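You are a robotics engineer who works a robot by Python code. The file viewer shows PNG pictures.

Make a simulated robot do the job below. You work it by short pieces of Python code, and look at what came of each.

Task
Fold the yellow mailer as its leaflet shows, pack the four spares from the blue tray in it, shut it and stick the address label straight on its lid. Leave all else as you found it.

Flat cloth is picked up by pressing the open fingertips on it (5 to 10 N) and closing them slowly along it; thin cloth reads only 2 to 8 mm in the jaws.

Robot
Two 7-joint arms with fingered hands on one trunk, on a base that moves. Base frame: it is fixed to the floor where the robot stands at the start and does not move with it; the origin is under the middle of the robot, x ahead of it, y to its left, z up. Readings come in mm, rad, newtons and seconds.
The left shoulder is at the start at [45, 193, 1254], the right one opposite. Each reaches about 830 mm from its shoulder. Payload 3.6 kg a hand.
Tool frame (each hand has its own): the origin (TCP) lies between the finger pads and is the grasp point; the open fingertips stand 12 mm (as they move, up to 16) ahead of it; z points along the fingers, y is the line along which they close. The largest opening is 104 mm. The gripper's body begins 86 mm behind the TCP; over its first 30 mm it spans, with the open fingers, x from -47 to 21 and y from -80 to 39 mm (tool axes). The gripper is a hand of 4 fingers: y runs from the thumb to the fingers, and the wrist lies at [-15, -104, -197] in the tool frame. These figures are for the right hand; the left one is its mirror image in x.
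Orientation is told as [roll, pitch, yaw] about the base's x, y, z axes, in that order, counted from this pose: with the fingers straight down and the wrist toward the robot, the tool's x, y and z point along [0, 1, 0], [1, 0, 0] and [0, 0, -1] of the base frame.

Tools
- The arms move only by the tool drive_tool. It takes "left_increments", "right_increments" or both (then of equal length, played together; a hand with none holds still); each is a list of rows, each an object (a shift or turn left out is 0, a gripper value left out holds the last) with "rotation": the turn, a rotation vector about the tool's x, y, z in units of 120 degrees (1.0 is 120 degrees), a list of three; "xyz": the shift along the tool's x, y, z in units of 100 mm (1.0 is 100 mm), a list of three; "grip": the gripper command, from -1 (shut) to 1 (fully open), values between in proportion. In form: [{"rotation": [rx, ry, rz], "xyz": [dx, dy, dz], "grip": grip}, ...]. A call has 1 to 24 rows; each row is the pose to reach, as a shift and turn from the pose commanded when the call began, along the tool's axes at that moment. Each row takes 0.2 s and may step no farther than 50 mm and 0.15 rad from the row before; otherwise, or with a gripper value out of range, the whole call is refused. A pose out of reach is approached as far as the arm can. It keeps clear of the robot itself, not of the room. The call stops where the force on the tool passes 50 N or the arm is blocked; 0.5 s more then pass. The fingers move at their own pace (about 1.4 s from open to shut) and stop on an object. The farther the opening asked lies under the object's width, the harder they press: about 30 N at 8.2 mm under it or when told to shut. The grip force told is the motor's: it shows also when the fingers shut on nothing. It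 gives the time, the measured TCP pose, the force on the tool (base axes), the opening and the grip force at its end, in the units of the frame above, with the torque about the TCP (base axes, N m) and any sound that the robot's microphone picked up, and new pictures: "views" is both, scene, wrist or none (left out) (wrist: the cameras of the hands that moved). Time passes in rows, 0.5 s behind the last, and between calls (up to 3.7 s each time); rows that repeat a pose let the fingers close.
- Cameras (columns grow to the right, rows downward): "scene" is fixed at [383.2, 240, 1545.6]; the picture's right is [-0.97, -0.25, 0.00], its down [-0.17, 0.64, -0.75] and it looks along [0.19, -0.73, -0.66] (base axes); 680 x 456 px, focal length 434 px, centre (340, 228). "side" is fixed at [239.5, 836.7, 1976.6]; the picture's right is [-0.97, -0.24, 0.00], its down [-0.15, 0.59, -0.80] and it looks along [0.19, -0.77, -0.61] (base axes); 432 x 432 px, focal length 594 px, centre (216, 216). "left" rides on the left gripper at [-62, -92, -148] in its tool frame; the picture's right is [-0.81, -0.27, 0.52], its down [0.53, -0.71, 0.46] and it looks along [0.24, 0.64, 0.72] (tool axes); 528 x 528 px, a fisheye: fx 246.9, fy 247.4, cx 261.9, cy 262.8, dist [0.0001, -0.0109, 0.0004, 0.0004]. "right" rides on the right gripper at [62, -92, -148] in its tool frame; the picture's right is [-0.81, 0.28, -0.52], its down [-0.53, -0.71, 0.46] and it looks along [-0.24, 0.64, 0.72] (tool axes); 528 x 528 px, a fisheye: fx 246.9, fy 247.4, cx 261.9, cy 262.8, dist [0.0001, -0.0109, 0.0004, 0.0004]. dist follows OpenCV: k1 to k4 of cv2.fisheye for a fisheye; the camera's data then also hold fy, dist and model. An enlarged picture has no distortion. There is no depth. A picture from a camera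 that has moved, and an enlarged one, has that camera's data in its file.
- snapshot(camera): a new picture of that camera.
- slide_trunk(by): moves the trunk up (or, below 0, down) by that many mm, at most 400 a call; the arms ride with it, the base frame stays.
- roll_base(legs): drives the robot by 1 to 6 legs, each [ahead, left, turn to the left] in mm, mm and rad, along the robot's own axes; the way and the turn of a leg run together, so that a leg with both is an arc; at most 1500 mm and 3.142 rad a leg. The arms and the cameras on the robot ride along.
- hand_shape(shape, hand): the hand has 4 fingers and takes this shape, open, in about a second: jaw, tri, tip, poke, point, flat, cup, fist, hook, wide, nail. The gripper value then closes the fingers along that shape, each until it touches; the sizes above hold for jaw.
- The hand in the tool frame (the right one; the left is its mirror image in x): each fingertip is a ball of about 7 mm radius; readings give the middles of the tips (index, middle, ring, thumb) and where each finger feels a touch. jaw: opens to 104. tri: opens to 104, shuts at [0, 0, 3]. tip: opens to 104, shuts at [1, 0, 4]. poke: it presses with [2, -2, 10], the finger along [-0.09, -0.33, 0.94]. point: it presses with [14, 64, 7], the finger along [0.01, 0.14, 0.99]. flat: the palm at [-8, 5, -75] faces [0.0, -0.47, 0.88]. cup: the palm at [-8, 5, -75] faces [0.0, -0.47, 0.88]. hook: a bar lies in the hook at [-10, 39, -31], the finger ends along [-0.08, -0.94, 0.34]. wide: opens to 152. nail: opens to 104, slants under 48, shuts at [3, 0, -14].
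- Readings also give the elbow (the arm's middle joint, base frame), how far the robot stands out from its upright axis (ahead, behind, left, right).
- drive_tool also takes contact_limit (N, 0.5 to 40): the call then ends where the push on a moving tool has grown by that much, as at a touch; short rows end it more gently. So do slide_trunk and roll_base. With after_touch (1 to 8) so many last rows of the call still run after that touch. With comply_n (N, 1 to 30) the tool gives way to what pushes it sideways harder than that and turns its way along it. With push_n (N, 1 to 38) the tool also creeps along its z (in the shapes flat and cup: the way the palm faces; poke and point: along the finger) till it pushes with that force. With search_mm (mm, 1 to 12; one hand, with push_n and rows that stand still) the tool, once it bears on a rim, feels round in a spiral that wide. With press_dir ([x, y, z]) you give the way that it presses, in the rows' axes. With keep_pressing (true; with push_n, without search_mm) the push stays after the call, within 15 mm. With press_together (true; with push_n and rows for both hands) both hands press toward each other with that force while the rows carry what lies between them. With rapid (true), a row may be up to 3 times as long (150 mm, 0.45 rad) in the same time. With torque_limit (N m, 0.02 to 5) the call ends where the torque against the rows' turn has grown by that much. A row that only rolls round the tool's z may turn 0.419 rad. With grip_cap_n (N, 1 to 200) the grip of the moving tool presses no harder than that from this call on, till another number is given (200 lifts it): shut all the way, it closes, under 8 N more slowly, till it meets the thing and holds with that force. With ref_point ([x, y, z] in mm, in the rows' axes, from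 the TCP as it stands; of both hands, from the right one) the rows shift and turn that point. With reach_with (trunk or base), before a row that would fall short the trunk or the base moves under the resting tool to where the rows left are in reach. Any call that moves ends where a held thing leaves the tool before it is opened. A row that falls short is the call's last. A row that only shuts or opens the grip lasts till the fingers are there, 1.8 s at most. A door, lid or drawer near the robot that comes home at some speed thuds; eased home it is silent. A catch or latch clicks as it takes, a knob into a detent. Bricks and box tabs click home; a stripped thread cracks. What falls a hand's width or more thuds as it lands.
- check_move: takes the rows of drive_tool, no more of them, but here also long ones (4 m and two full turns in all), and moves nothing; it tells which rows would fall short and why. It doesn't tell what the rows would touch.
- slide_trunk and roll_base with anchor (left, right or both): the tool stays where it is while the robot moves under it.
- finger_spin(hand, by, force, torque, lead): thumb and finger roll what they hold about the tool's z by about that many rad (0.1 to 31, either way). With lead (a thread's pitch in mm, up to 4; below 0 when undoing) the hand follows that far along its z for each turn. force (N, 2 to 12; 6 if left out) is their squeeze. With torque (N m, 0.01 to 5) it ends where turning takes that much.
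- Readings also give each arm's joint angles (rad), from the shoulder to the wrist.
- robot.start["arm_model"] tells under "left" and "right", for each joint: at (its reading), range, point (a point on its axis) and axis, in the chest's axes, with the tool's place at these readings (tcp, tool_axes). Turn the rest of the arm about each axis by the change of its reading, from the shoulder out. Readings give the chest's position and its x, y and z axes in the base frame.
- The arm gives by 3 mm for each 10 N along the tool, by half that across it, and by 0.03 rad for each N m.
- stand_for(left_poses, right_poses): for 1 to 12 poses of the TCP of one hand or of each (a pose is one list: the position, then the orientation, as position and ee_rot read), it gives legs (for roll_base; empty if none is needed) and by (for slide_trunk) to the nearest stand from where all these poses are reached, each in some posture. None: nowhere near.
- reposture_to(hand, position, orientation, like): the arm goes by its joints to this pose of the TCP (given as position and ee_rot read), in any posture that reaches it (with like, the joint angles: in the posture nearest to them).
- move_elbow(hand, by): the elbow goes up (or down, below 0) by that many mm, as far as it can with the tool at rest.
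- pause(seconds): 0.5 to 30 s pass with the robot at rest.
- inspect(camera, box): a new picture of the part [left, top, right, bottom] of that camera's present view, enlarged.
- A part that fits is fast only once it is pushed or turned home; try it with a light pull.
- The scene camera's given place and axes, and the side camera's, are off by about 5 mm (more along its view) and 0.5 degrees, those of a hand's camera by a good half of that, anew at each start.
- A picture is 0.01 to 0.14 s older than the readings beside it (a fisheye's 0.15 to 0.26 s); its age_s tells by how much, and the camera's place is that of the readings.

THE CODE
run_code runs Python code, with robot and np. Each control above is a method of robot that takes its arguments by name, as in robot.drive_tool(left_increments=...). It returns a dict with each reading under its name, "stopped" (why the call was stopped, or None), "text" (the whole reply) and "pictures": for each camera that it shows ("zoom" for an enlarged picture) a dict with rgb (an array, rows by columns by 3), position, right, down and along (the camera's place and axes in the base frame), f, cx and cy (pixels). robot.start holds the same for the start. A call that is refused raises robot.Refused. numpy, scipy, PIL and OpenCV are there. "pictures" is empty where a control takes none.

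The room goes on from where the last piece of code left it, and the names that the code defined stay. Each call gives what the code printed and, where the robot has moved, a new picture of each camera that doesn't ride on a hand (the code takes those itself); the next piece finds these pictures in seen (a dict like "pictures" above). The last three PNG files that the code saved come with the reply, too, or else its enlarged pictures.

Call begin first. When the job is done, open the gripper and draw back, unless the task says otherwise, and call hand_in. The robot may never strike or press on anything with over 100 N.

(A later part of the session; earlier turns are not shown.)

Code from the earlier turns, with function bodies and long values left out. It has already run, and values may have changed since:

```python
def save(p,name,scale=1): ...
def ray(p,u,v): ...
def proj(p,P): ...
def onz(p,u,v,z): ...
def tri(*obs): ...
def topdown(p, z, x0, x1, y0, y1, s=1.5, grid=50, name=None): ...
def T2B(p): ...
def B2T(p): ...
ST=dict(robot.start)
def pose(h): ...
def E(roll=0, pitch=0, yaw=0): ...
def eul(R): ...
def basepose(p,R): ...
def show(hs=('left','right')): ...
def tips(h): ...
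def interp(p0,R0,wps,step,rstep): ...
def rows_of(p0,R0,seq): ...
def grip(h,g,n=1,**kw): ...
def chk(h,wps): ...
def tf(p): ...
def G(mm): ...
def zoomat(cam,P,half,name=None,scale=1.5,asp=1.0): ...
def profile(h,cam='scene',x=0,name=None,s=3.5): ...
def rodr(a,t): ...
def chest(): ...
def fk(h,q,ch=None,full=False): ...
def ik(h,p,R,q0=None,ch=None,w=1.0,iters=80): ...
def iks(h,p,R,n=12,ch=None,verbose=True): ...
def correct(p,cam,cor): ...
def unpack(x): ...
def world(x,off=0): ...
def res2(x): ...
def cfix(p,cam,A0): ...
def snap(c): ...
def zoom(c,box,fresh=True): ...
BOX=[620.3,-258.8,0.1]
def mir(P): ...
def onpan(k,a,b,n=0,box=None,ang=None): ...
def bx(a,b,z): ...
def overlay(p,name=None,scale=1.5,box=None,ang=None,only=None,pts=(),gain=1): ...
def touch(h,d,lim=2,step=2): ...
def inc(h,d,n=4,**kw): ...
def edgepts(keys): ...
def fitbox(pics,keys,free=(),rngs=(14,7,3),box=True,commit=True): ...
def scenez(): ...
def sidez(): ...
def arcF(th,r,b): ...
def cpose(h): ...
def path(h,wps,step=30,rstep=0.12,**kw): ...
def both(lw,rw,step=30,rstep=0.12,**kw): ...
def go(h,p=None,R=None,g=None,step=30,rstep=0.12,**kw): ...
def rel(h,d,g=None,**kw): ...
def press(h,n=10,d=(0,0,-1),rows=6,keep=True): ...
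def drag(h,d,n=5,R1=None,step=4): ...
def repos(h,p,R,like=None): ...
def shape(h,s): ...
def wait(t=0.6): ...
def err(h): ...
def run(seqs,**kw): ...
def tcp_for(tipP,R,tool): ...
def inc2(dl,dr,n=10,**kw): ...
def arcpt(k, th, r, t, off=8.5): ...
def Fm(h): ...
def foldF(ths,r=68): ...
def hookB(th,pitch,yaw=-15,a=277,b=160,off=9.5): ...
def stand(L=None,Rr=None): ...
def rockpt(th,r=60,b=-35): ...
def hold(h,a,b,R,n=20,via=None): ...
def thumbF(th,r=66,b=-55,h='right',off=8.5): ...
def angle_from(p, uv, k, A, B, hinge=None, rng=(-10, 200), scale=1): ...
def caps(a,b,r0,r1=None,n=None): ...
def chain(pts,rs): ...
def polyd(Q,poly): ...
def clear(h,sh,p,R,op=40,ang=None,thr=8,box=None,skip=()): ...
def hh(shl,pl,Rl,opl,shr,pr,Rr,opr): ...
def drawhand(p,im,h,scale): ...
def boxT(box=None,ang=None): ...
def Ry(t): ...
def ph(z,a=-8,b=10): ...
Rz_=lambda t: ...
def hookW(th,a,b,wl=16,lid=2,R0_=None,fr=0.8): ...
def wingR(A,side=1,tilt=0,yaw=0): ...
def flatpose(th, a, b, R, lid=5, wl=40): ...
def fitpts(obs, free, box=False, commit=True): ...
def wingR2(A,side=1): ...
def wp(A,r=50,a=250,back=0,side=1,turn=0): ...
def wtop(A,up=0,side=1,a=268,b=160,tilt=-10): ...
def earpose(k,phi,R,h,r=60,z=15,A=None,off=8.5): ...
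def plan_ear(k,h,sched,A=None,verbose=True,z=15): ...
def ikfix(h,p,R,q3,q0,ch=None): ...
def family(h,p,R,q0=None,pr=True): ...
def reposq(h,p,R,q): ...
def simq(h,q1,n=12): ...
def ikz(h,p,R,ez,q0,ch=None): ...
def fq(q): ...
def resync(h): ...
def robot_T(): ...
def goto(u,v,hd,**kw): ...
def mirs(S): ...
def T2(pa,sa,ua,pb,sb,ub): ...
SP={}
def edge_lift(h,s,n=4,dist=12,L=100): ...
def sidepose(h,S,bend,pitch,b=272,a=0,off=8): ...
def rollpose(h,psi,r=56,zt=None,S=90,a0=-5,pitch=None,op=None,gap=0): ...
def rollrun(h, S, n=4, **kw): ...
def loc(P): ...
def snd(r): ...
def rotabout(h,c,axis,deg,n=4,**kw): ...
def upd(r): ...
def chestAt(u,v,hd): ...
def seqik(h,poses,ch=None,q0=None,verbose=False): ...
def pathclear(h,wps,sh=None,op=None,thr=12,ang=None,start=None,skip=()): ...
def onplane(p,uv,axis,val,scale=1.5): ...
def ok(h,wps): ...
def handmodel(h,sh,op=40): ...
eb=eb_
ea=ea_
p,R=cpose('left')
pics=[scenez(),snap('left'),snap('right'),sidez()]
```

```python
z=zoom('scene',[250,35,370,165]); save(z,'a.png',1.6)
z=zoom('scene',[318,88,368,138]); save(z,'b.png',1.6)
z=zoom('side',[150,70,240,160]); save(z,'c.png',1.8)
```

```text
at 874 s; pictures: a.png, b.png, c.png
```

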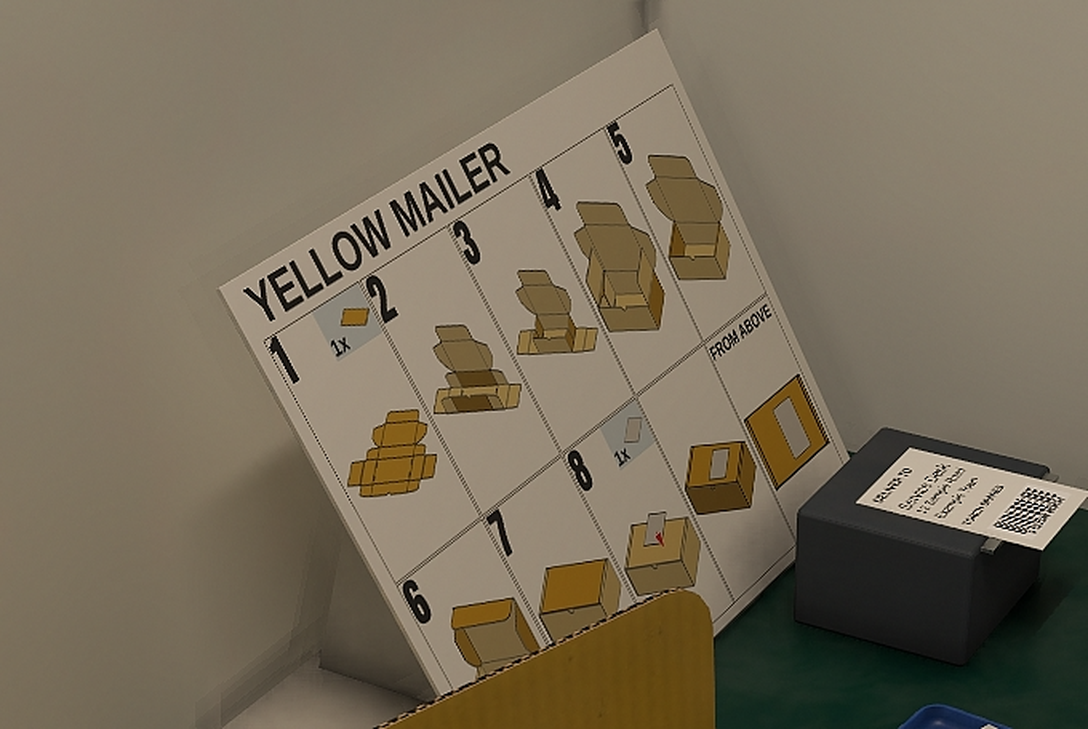

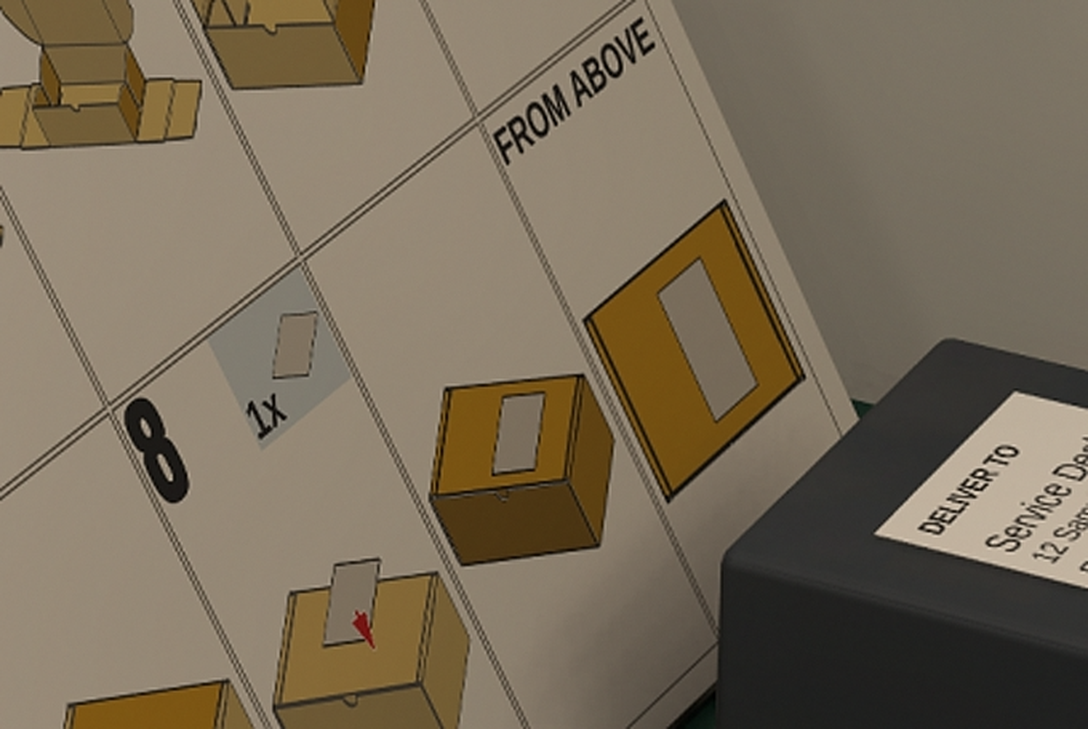

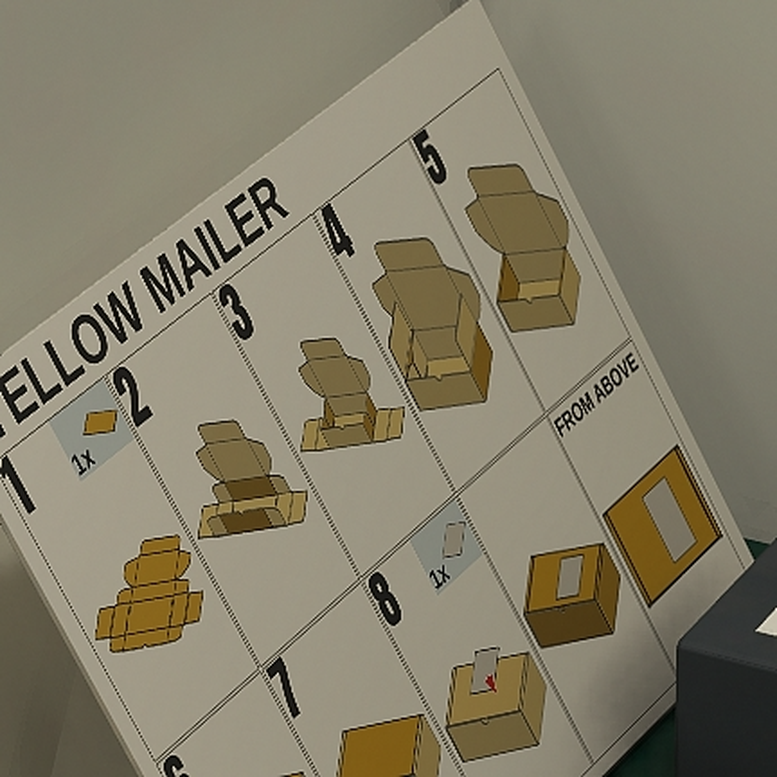

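```python
print(SP)
w=[(bx(-20,215,130),E(0,0,-90+BOX[2]))]
if ok('left',w): print(pathclear('left',w)); path('left',w)
rel('right',[0,0,12],step=4); resync('right')
Rr=E(0,0,83)
w=[(bx(-15,-35,118),cpose('right')[1]),(bx(-25,-200,125),E(0,-5,80)),(np.array([600,-590,915.]),Rr)]
if ok('right',w): print(pathclear('right',w)); path('right',w)
shape('right','tri'); grip('right',G(60)); show()
Rp=snap('right'); save(Rp,'a.png',1.6)
zoomat('right',[640,-675,815],130,'b.png',scale=1.8)
```

```text
{'green': {'c': array([ 691.5, -648. ,  816.5]), 'lu': np.float64(84.97671669110713), 'lv': np.float64(40.55851277495611), 'yaw': np.float64(-5.761126413894822)}, 'white': {'c': array([ 667.2, -717.3,  816.4]), 'lu': np.float64(75.1098814215355), 'lv': np.float64(48.95806737269842), 'yaw': np.float64(-17.50746476839592)}, 'orange': {'c': array([ 584.2, -654. ,  823.4]), 'lu': np.float64(71.85419029023389), 'lv': np.float64(23.302423976756657), 'yaw': np.float64(-7.022923502965674)}, 'red': {'c': array([ 590.6, -710.8,  817.9]), 'lu': np.float64(35.484388470611385), 'lv': np.float64(56.32040461771535), 'yaw': np.float64(-3.9436428188347716)}}
{}
{}
left p [668.8 -31.3 931.8] eul [  -0.5    0.2 -108.6] F [ 1.5  0.6 -0.1] open 37.3 gF 0.1 jaw q [1.65, 0.79, -1.19, 1.48, -1.22, 1.48, 1.84]
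right p [ 598.9 -587.9  916.7] eul [ 0.1 -0.1 82.8] F [-0.6  0.1  0.7] open 58.7 gF 0.0 tri q [0.68, 1.29, -0.19, 1.58, -1.21, 1.48, 1.77]
at 883 s; pictures: scene, side, a.png, b.png
```

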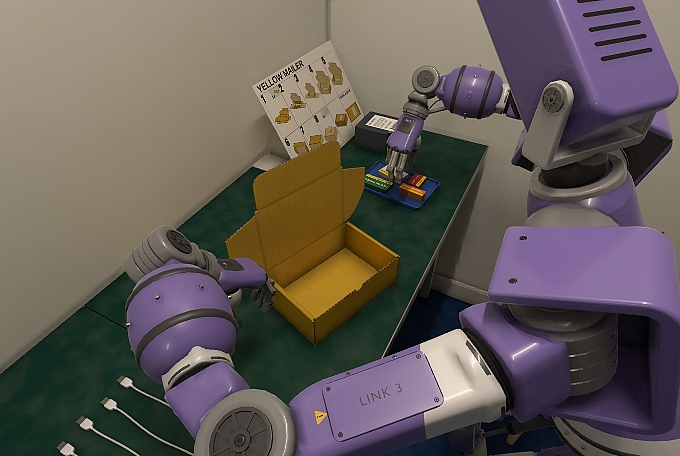

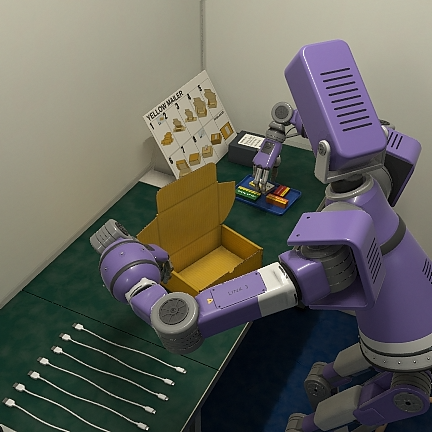

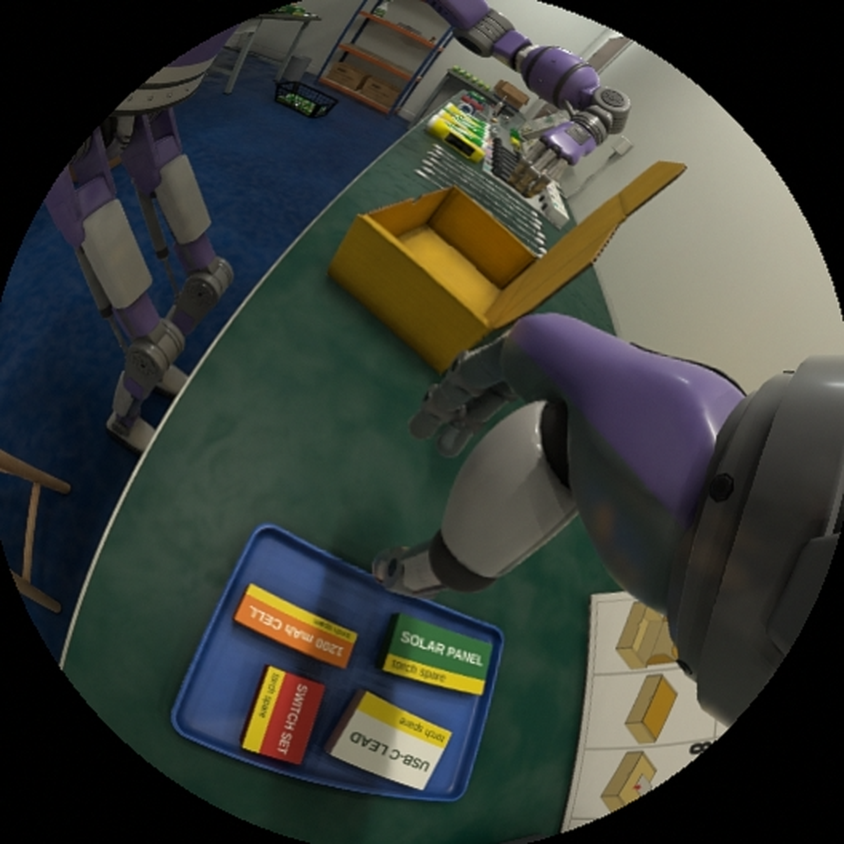

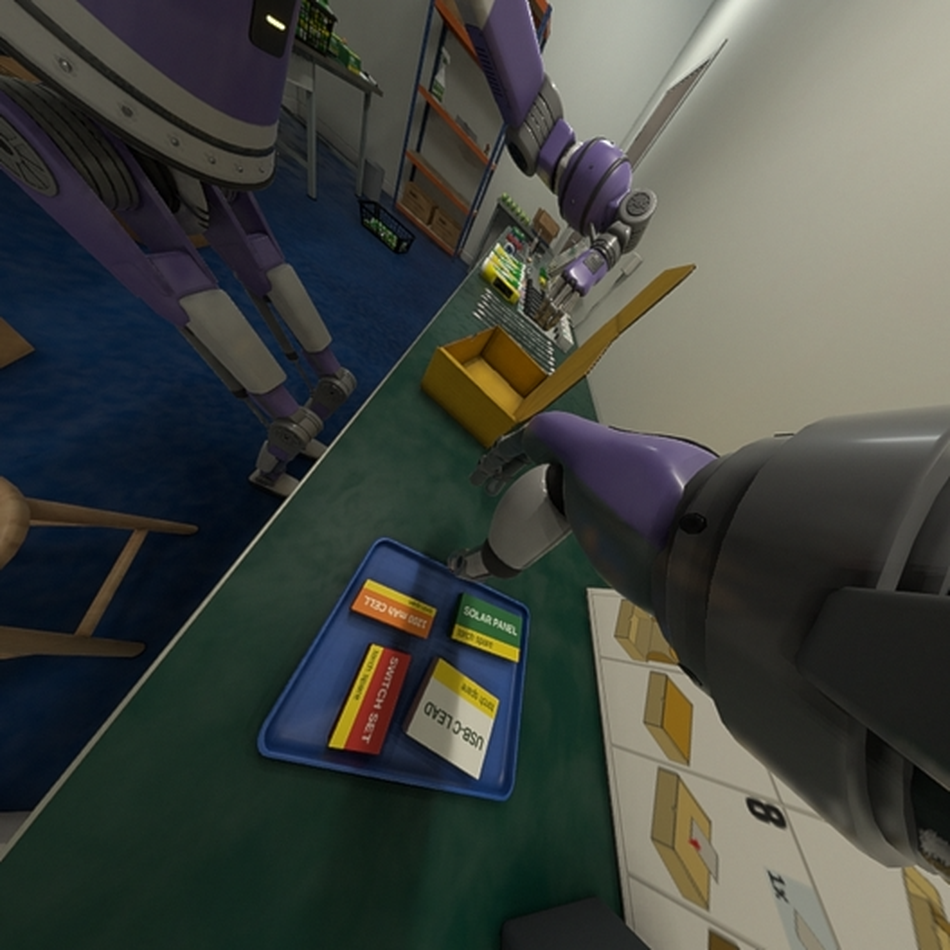

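```python
print(ST['right_fingertips'])
Zt=zoom('right',[95,315,330,510])
topdown(Zt,817,500,780,-780,-580,s=4,grid=20,name='a.png')
Zs=zoomat('scene',[640,-675,815],130)
topdown(Zs,817,500,780,-780,-580,s=4,grid=20,name='b.png');
```

```text
[[9.1, 37.1, 3.7], [-9.5, 36.7, 4.1], [-24.3, -7.8, -55.8], [0.7, -36.7, 3.3]]
at 883 s; pictures: a.png, b.png
```

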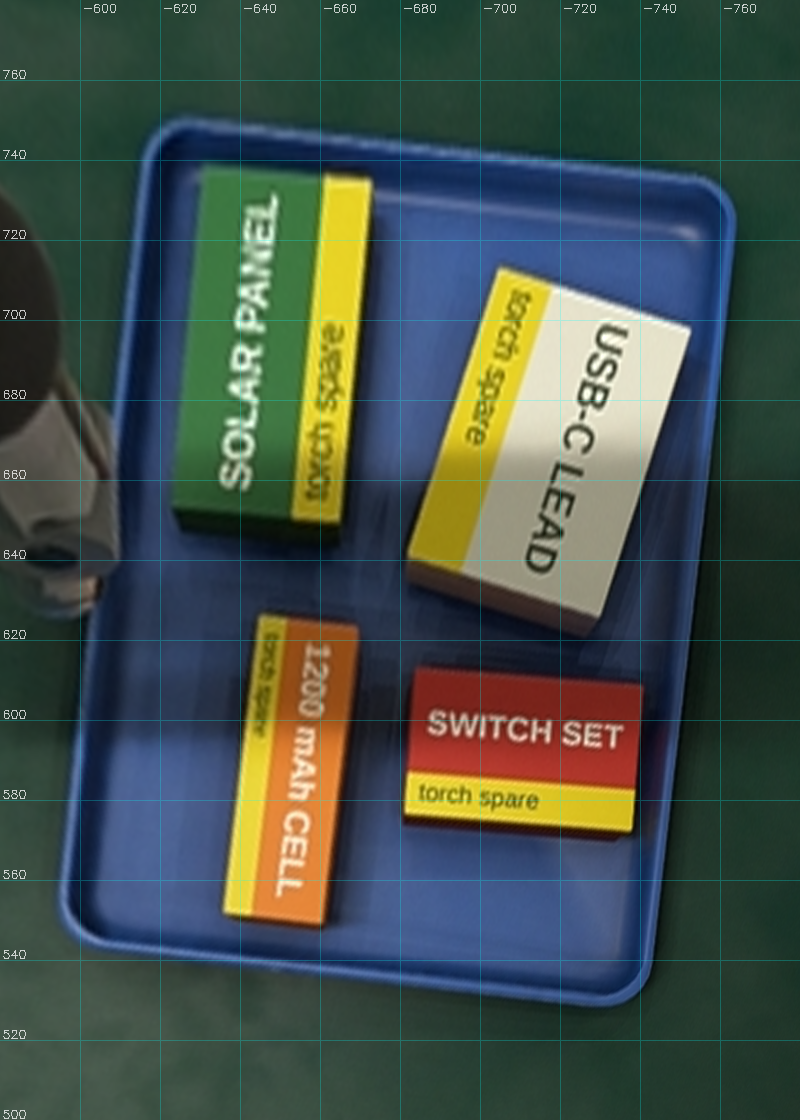

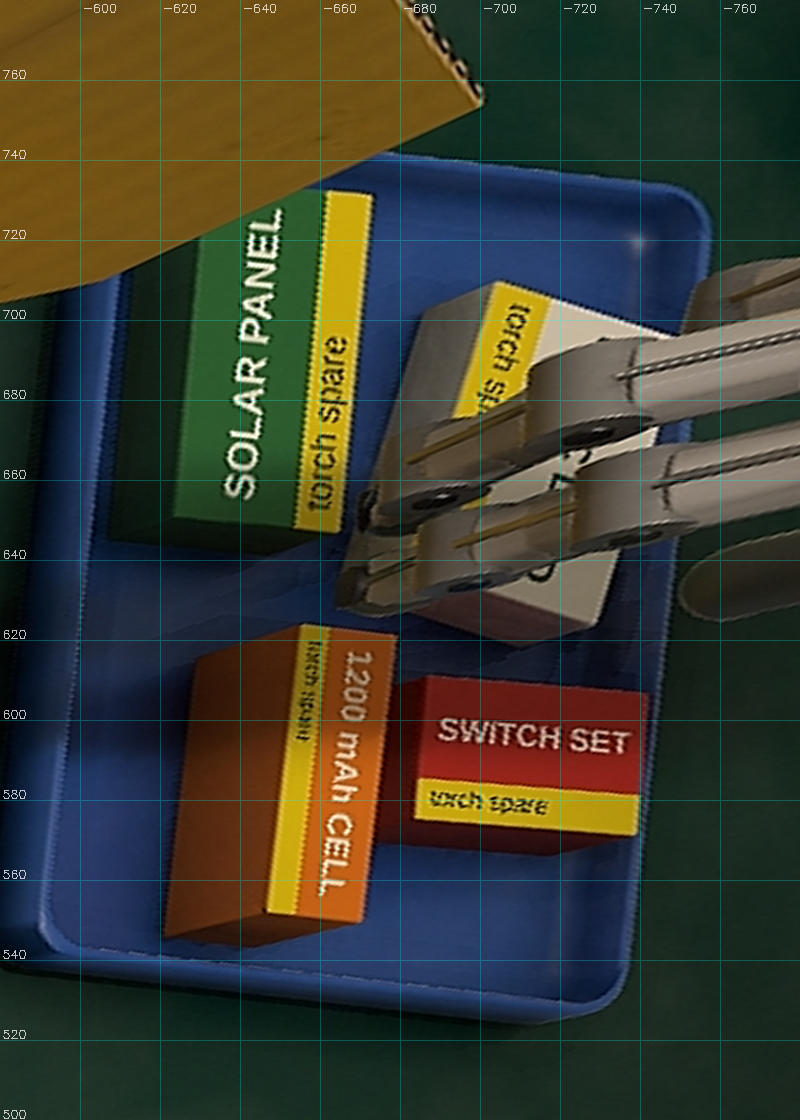

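```python
GR={'orange':(np.array([579,-651.5,819.5]),E(0,0,83)),'red':(np.array([593,-706,815.]),E(0,0,-4)),'white':(np.array([668.5,-717,814.]),E(0,0,-17.5)),'green':(np.array([692,-648,817.]),E(0,0,84.5))}
q0=ST['right_joint angles']
for k,(p,R) in GR.items():
    Rm=cpose('right')[1]; seq=[(s[0],s[1]) for s in interp(*cpose('right'),[(p+[0,0,80],R),(p,R)],40,0.3)]
    o=seqik('right',seq); print(k,o[-2:],min(x[1] for x in o), ok('right',[(p+[0,0,80],R),(p,R)]))
for nm,p,R,op in [('green',bx(12,56,12),E(0,0,90+BOX[2]),60),('orange',bx(5,5,16),E(0,0,90+BOX[2]),36),('white',bx(0,-50,12),E(0,0,BOX[2]),88),('red',bx(0,-48,26),E(0,0,BOX[2]),50)]:
    print(nm,clear('right','jaw',p,R,op,thr=14,skip=('base',)),ok('right',[(p+[0,0,110],R),(p,R)]))
```

```text
orange [(0.0, 0.72, 1152), (0.0, 0.77, 1135)] 0.65 True
red [(0.0, 0.67, 1269), (0.0, 0.78, 1224)] 0.49 True
white [(0.0, 0.78, 1223), (0.0, 0.58, 1220)] 0.42 True
green [(0.0, 0.5, 1125), (0.0, 0.44, 1102)] 0.44 True
green {'index-table': 13, 'itip-table': 2, 'mid-eBL': 7, 'mid-SL': 11, 'mid-TL': 13, 'mid-IL': 5, 'mid-table': 2, 'ttip-table': 2} True
orange {'itip-table': 6, 'mid-table': 6, 'ttip-table': 6} True
right hand would fall short: row 1, 2 (row 1: joint 5, 7 at its end (1 is at the shoulder); short by 96.0 mm and 0.559 rad; another posture of the arm reaches the last pose; with reach_with the robot looks for a place from which the rows are in reach)
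right fingertips at the last pose, as now bent (base frame): [[557.0, -429.0, 809.0], [548.0, -444.0, 809.0], [502.0, -435.0, 869.0], [490.0, -398.0
white {'index-table': 13, 'itip-table': 2, 'mid-table': 2, 'ttip-table': 2} False
right hand would fall short: row 1, 2 (row 1: joint 5, 6, 7 at its end (1 is at the shoulder); short by 97.0 mm and 0.559 rad; another posture of the arm reaches the last pose; with reach_with the robot looks for a place from which the rows are in reach)
right fingertips at the last pose, as now bent (base frame): [[558.0, -427.0, 823.0], [549.0, -442.0, 823.0], [503.0, -433.0, 883.0], [491.0, -39
red {} False
at 883 s; pictures: scene, side
```

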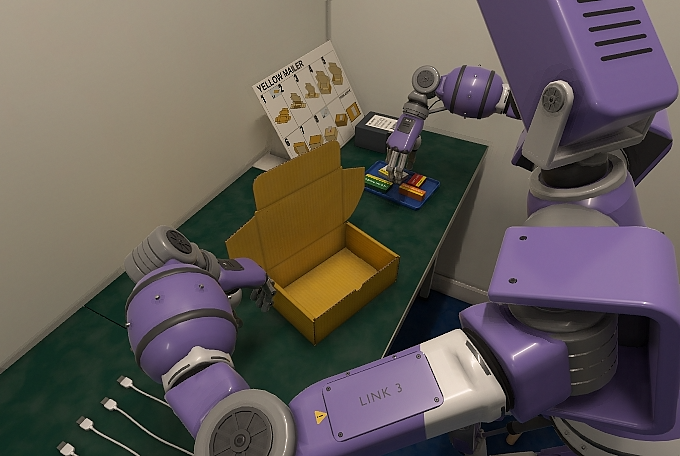

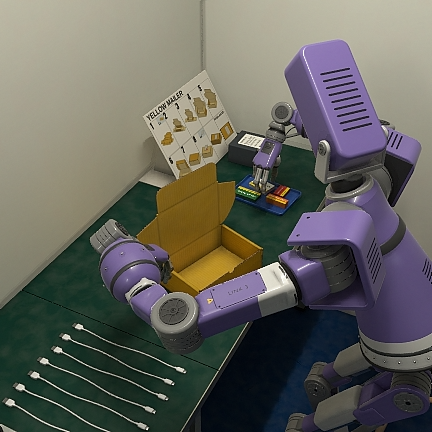

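```python
def pick(p,R,op,cap=8,name='a.png'):
    w=[(np.r_[p[:2],890],R,G(op)),(p+[0,0,28],R)]
    if not ok('right',w+[(p,R)]): return False
    path('right',w,step=25); wait(0.5); e=pose('right')[0]-cpose('right')[0]; print('err',e)
    r=go('right',p-np.r_[e[:2],0],R,step=4,contact_limit=3); show('right'); print(ST['right_touch'])
    zoomat('right',p,60,name,scale=1.3)
    return not r['stopped']
okk=pick(np.array([573,-651,820.]),E(0,0,83),32)
zoomat('scene',[585,-660,825],70,'b.png',scale=1.2)
```

```text
err [-1.2 -0.2  0.5]
right p [ 573.8 -649.2  822. ] eul [ 0.  -0.1 82.8] F [-0.4  0.8  0.1] open 33.5 gF 0.0 tri q [0.55, 1.21, -0.2, 1.3, -1.24, 1.44, 1.43]
None
at 887 s; pictures: scene, side, a.png, b.png
```

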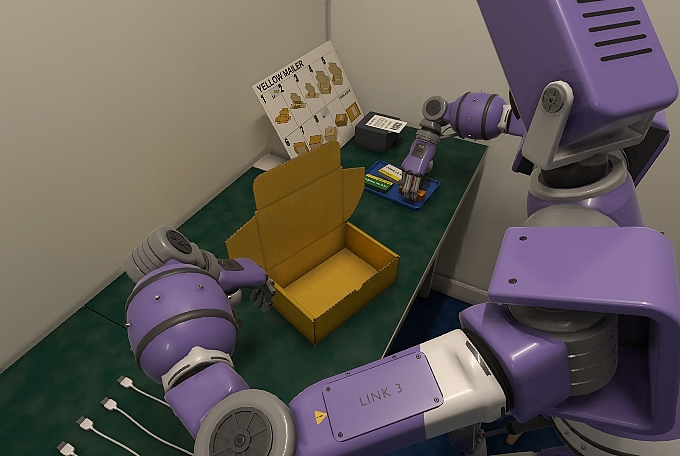

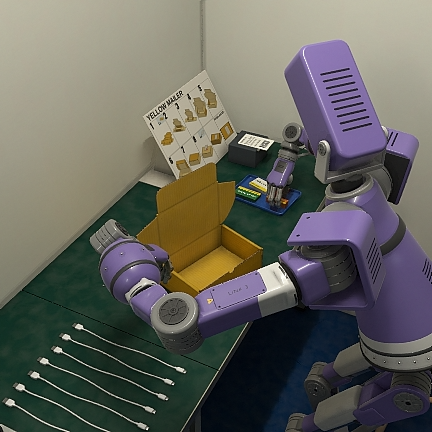

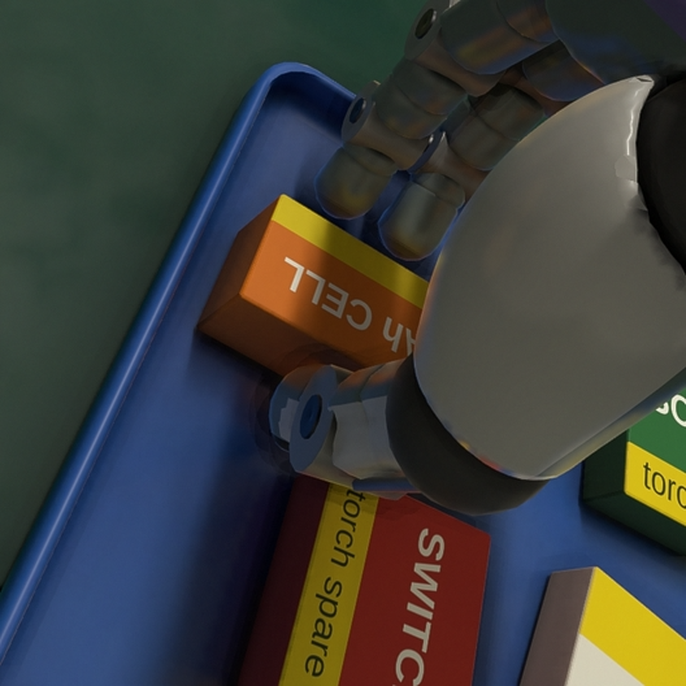

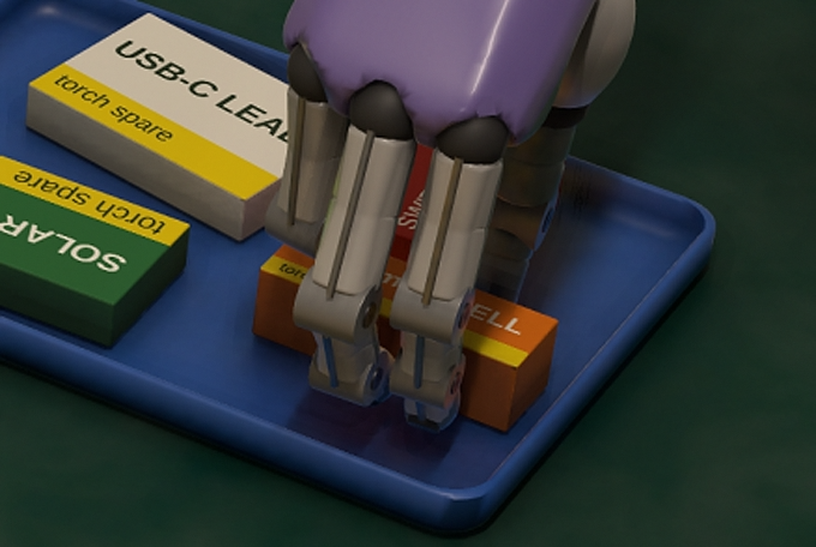

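```python
rel('right',[0,-1,-3.5],step=2,contact_limit=3)
grip('right',-1,n=2,grip_cap_n=10); show('right'); zg=pose('right')[0][2]; print(ST['right_touch'])
rel('right',[0,0,40],step=10); show('right')
zoomat('right',pose('right')[0],60,'a.png',scale=1.2)
def carry(a,b):
    Rb=E(0,0,90+BOX[2]); p0,R0=cpose('right')
    w=[(np.r_[p0[:2],925],R0),(bx(-20,-230,125),E(0,0,70)),(bx(-10,-60,122),Rb),(bx(a,b,118),Rb)]
    if not ok('right',w+[(bx(a,b,14),Rb)]): return False
    print(pathclear('right',w+[(bx(a,b,18),Rb)],sh='jaw',thr=8)); path('right',w,step=30); show('right'); return True
print(hh('jaw',*pose('left'),37,'jaw',bx(-5,58,118),E(0,0,90+BOX[2]),24))
if ST['right_opening']>15: carry(-5,56)
```

```text
right p [ 573.  -650.8  818.5] eul [ 0.1 -0.1 82.8] F [ 0.4 -0.1  0.7] open 22.7 gF 10.0 tri q [0.55, 1.21, -0.2, 1.29, -1.24, 1.44, 1.43]
[[8.7, 11.9, 3.2], [-7.2, 11.7, 3.2], None, [0.3, -11.8, 2.5]]
right p [ 571.9 -651.9  858.1] eul [ 0.1 -0.1 82.8] F [-0.3 -0.3 -0.1] open 21.0 gF 9.6 tri q [0.5, 1.29, -0.15, 1.37, -1.17, 1.45, 1.48]
65
{'itip-base': 6, 'mid-base': 6, 'ttip-base': 6}
right p [ 628.7 -185.6  919.8] eul [-0.2 -0.1 71.3] F [-0.5  0.6  0.3] open 20.0 gF 10.2 tri q [1.18, 0.45, -0.77, 1.98, -2.12, 1.45, 2.99]
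at 895 s; pictures: scene, side, a.png
```

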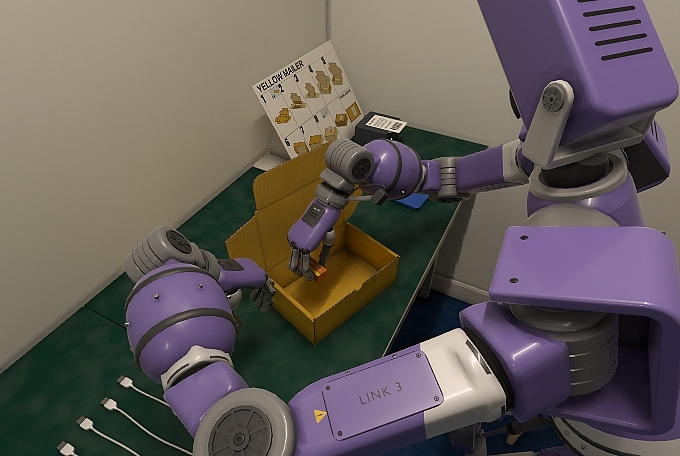

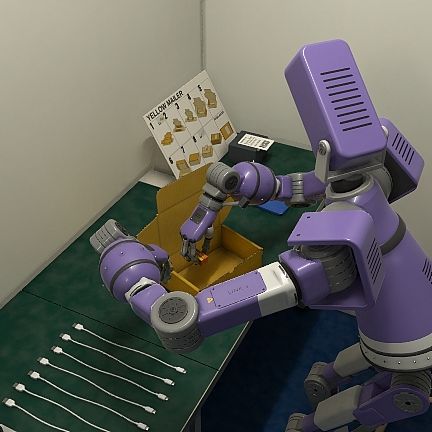

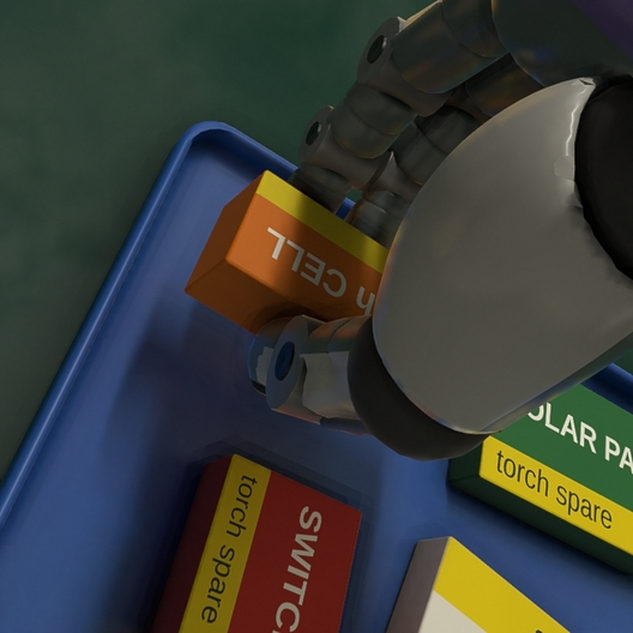

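```python
def setdown(a,b,z,op,slide=0):
    Rb=E(0,0,90+BOX[2])
    go('right',bx(a,b,z+9),Rb,step=15,contact_limit=6)
    r=touch('right',[0,0,-13],lim=2,step=1.5); print('down at',loc(pose('right')[0]),Fm('right'))
    if slide: rel('right',eb*slide+[0,0,1.0],step=3,contact_limit=5); print('slid',loc(pose('right')[0]),Fm('right'))
    grip('right',G(op),n=2); resync('right')
    go('right',bx(min(a,0),loc(pose('right')[0])[1],118),Rb,step=20)
setdown(-2,56,16.5,34)
zoomat('scene',bx(0,20,20),120,'a.png',scale=1.3); zoomat('right',bx(0,40,10),90,'b.png',scale=1.3)
```

```text
down at [-3.5 57.4 13.2] [0.2 0.1 0.5]
at 905 s; pictures: scene, side, a.png, b.png
```

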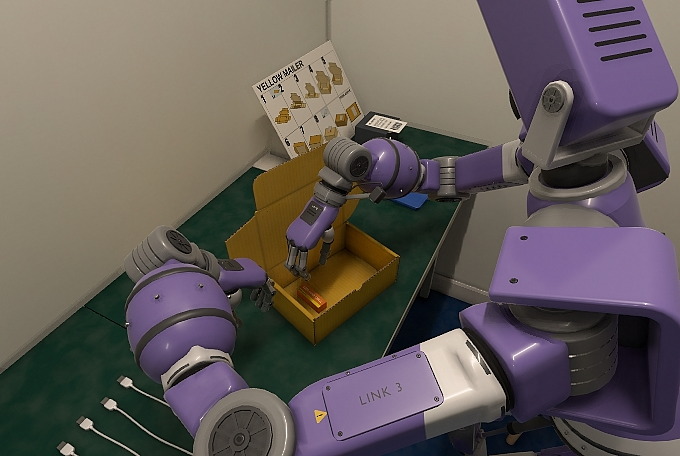

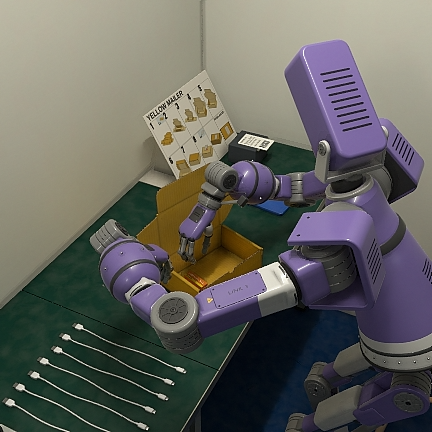

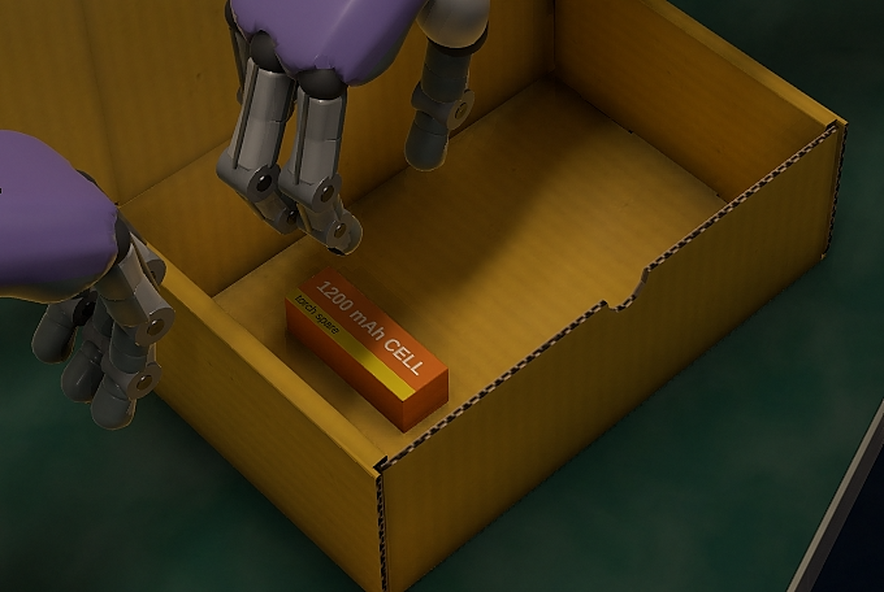

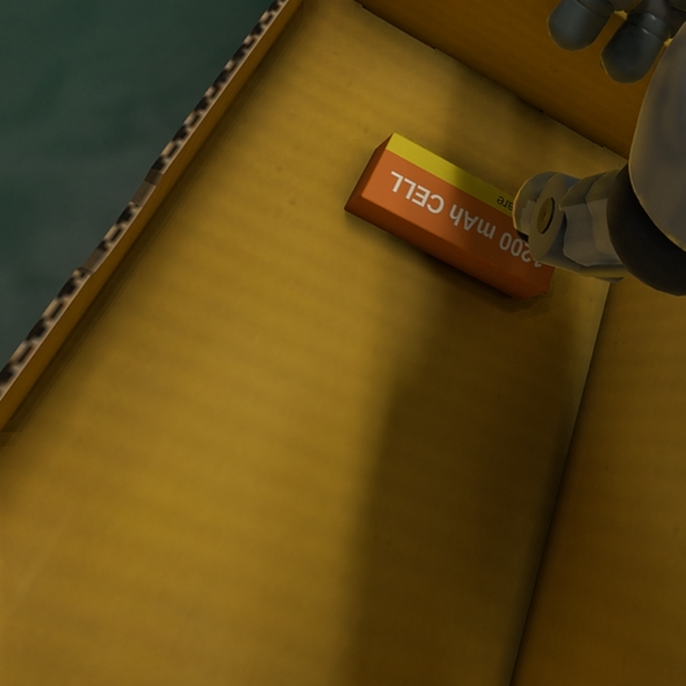

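```python
def back():
    w=[(bx(-10,-60,122),E(0,0,90+BOX[2])),(bx(-20,-230,125),E(0,0,70)),(np.array([590,-620,915.]),E(0,0,50))]
    if ok('right',w): path('right',w,step=35); return True
if back():
    okk=pick(np.array([593,-699,817.5]),E(0,0,-4),43); show('right'); print(ST['right_elbow'])
    zoomat('scene',[595,-700,825],70,'b.png',scale=1.2)
```

```text
err [-0.3  0.4  1. ]
right p [ 593.2 -698.6  819.4] eul [-0.2  0.2 -3.9] F [-1.   0.7  1.7] open 43.6 gF 0.0 tri q [0.26, 0.61, 0.63, 1.76, -2.32, 1.28, 2.84]
[None, [-8.9, 41.4, 0.5], None, None]
right p [ 593.2 -698.6  819.4] eul [-0.2  0.2 -3.9] F [-1.   0.7  1.7] open 43.6 gF 0.0 tri q [0.26, 0.61, 0.63, 1.76, -2.32, 1.28, 2.84]
[98.0, -626.3, 945.3]
at 914 s; pictures: scene, side, a.png, b.png
```

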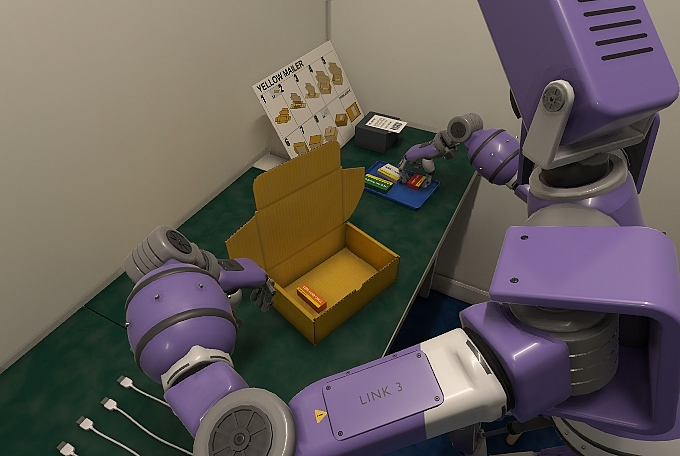

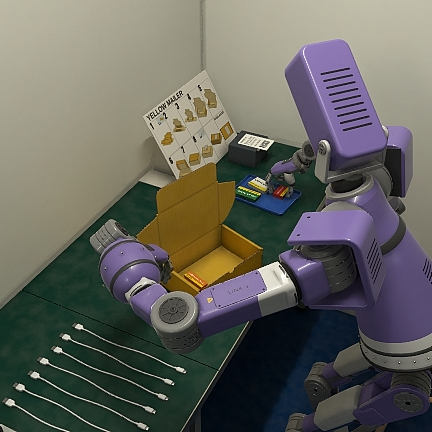

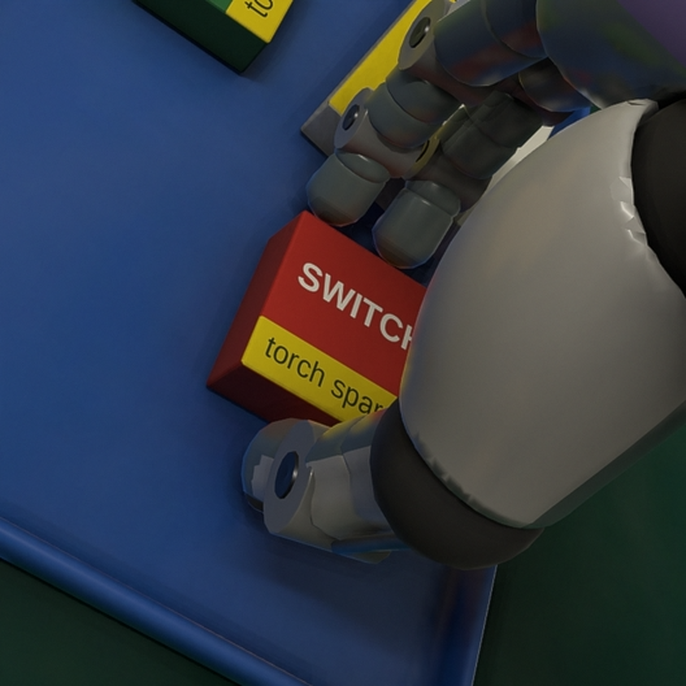

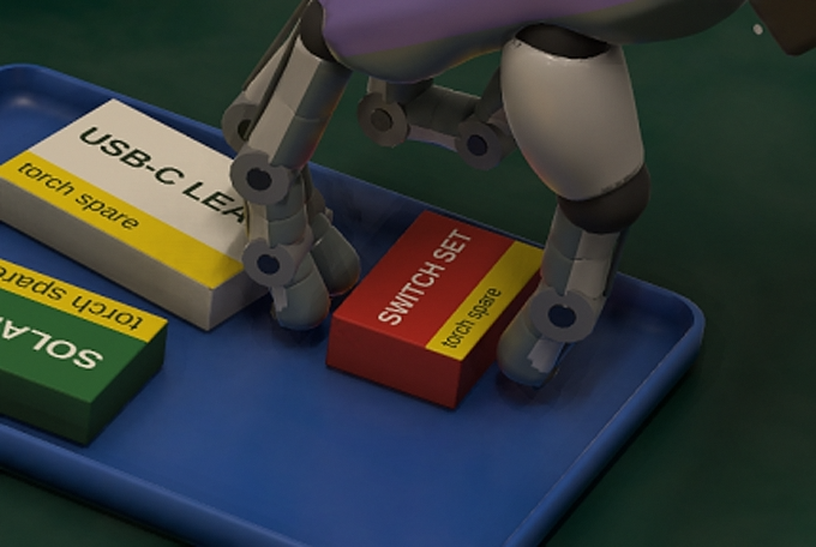

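```python
rel('right',[-2.5,0,0],step=1.5,g=G(39)); wait(0.4)
r=rel('right',[0,0,-3],step=1,contact_limit=3); show('right'); print(ST['right_touch'])
grip('right',-1,n=2,grip_cap_n=10); show('right'); zg=pose('right')[0][2]; print(ST['right_touch'])
rel('right',[0,0,40],step=8); show('right')
zoomat('scene',pose('right')[0],80,'a.png',scale=1.2)
```

```text
Traceback (most recent call last):
  File "code175", line 1, in <module>
    rel('right',[-2.5,0,0],step=1.5,g=G(39)); wait(0.4)
                                              ~~~~^^^^^
  File "code23", line 41, in wait
    def wait(t=0.6): return upd(robot.pause(seconds=t))
                                ~~~~~~~~~~~^^^^^^^^^^^
Refused: 0.4 is not a number from 0.5 to 30
at 915 s; pictures: scene, side
```

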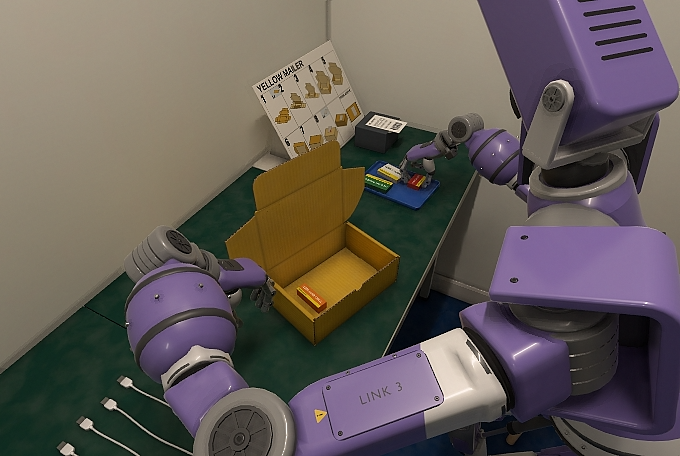

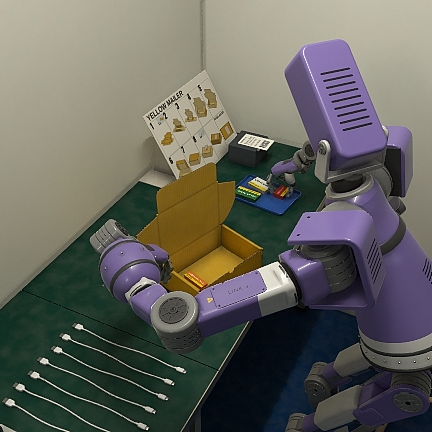

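```python
wait(0.5); show('right')
r=rel('right',[0,0,-2.5],step=1,contact_limit=3); show('right'); print(ST['right_touch'])
grip('right',-1,n=2,grip_cap_n=10); show('right'); zg=pose('right')[0][2]; print(ST['right_touch'])
rel('right',[0,0,40],step=8); show('right')
zoomat('scene',pose('right')[0],80,'a.png',scale=1.2)
```

```text
right p [ 591.  -700.1  818.4] eul [-0.2  0.2 -3.9] F [0.2 0.1 0. ] open 39.7 gF 0.1 tri q [0.25, 0.6, 0.64, 1.76, -2.31, 1.28, 2.84]
right p [ 590.3 -699.6  817.3] eul [-0.2  0.2 -3.9] F [-0.4  0.1  0.4] open 39.4 gF 0.0 tri q [0.25, 0.6, 0.64, 1.76, -2.31, 1.28, 2.84]
[None, [-10.3, 44.9, -0.1], None, None]
right p [ 590.3 -699.6  816.9] eul [-0.2  0.2 -3.9] F [ 0.8  0.5 -0.7] open 33.3 gF 10.0 tri q [0.25, 0.6, 0.64, 1.76, -2.31, 1.28, 2.84]
[[8.1, 19.0, 4.2], [-7.2, 17.6, 3.4], None, [-0.4, -18.0, 3.4]]
right p [ 589.1 -699.1  856.8] eul [-0.2  0.3 -4.1] F [-0.6 -0.2  0.3] open 33.3 gF 10.0 tri q [0.26, 0.65, 0.68, 1.83, -2.29, 1.38, 2.89]
at 919 s; pictures: scene, side, a.png
```

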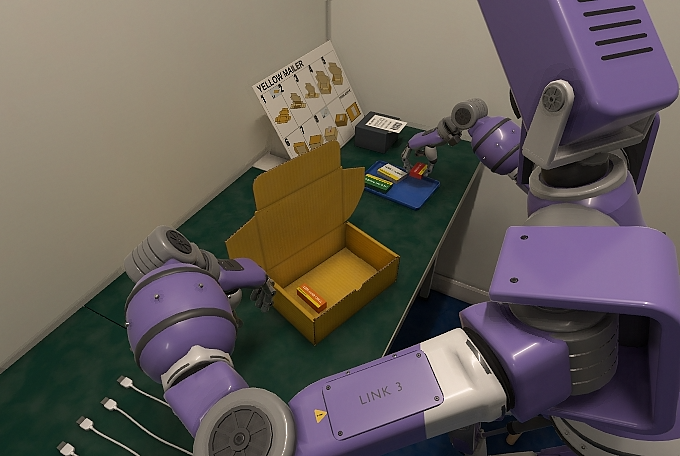

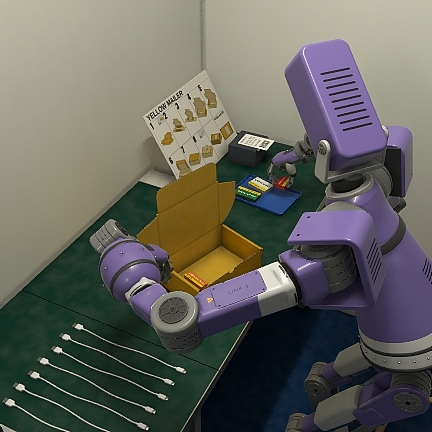

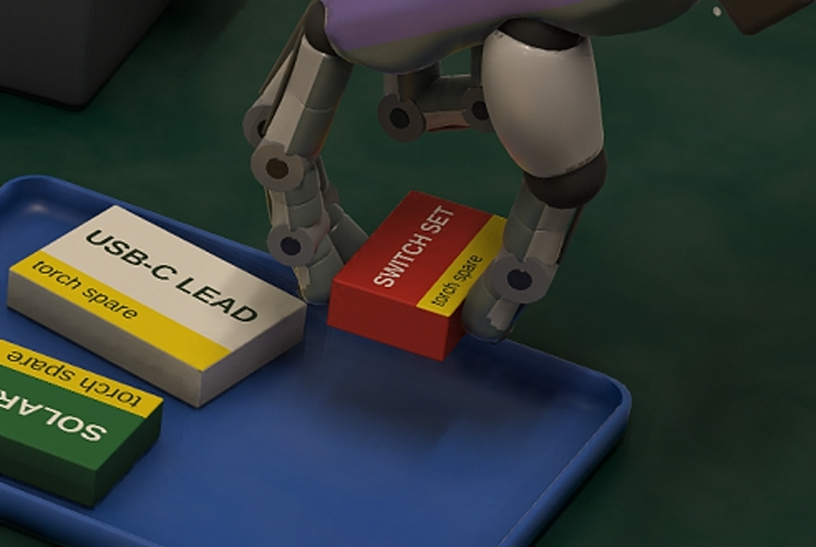

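```python
def carry(a,b):
    Rb=E(0,0,90+BOX[2]); p0,R0=cpose('right')
    w=[(np.r_[p0[:2],905],R0),(np.array([590,-620,920.]),E(0,0,60)),(bx(-20,-230,125),E(0,0,70)),(bx(-10,-60,122),Rb),(bx(a,b,118),Rb)]
    if not ok('right',w+[(bx(a,b,14),Rb)]): return False
    print(pathclear('right',w+[(bx(a,b,18),Rb)],sh='jaw',thr=8)); path('right',w,step=30); show('right'); return True
if carry(0,4):
    setdown(2,4,13,44,slide=17)
zoomat('scene',bx(0,20,20),120,'a.png',scale=1.3)
```

```text
{'itip-base': 6, 'mid-base': 6, 'ttip-base': 6}
right p [ 617.5 -236.9  921.8] eul [-0.1  0.2 71.4] F [-0.3 -0.2  0.1] open 32.2 gF 9.5 tri q [0.99, 0.42, -0.49, 2.07, -2.13, 1.64, 2.83]
STOPPED: stopped in row 2 (right hand): the force on the tool changed by as much as was asked; the commanded pose now l
down at [ 1.3  4.4 22.6] [ 0.1 -0.4  1.2]
slid [ 2.4 20.8 24.4] [-0.4 -0.7  0.7]
at 936 s; pictures: scene, side, a.png
```

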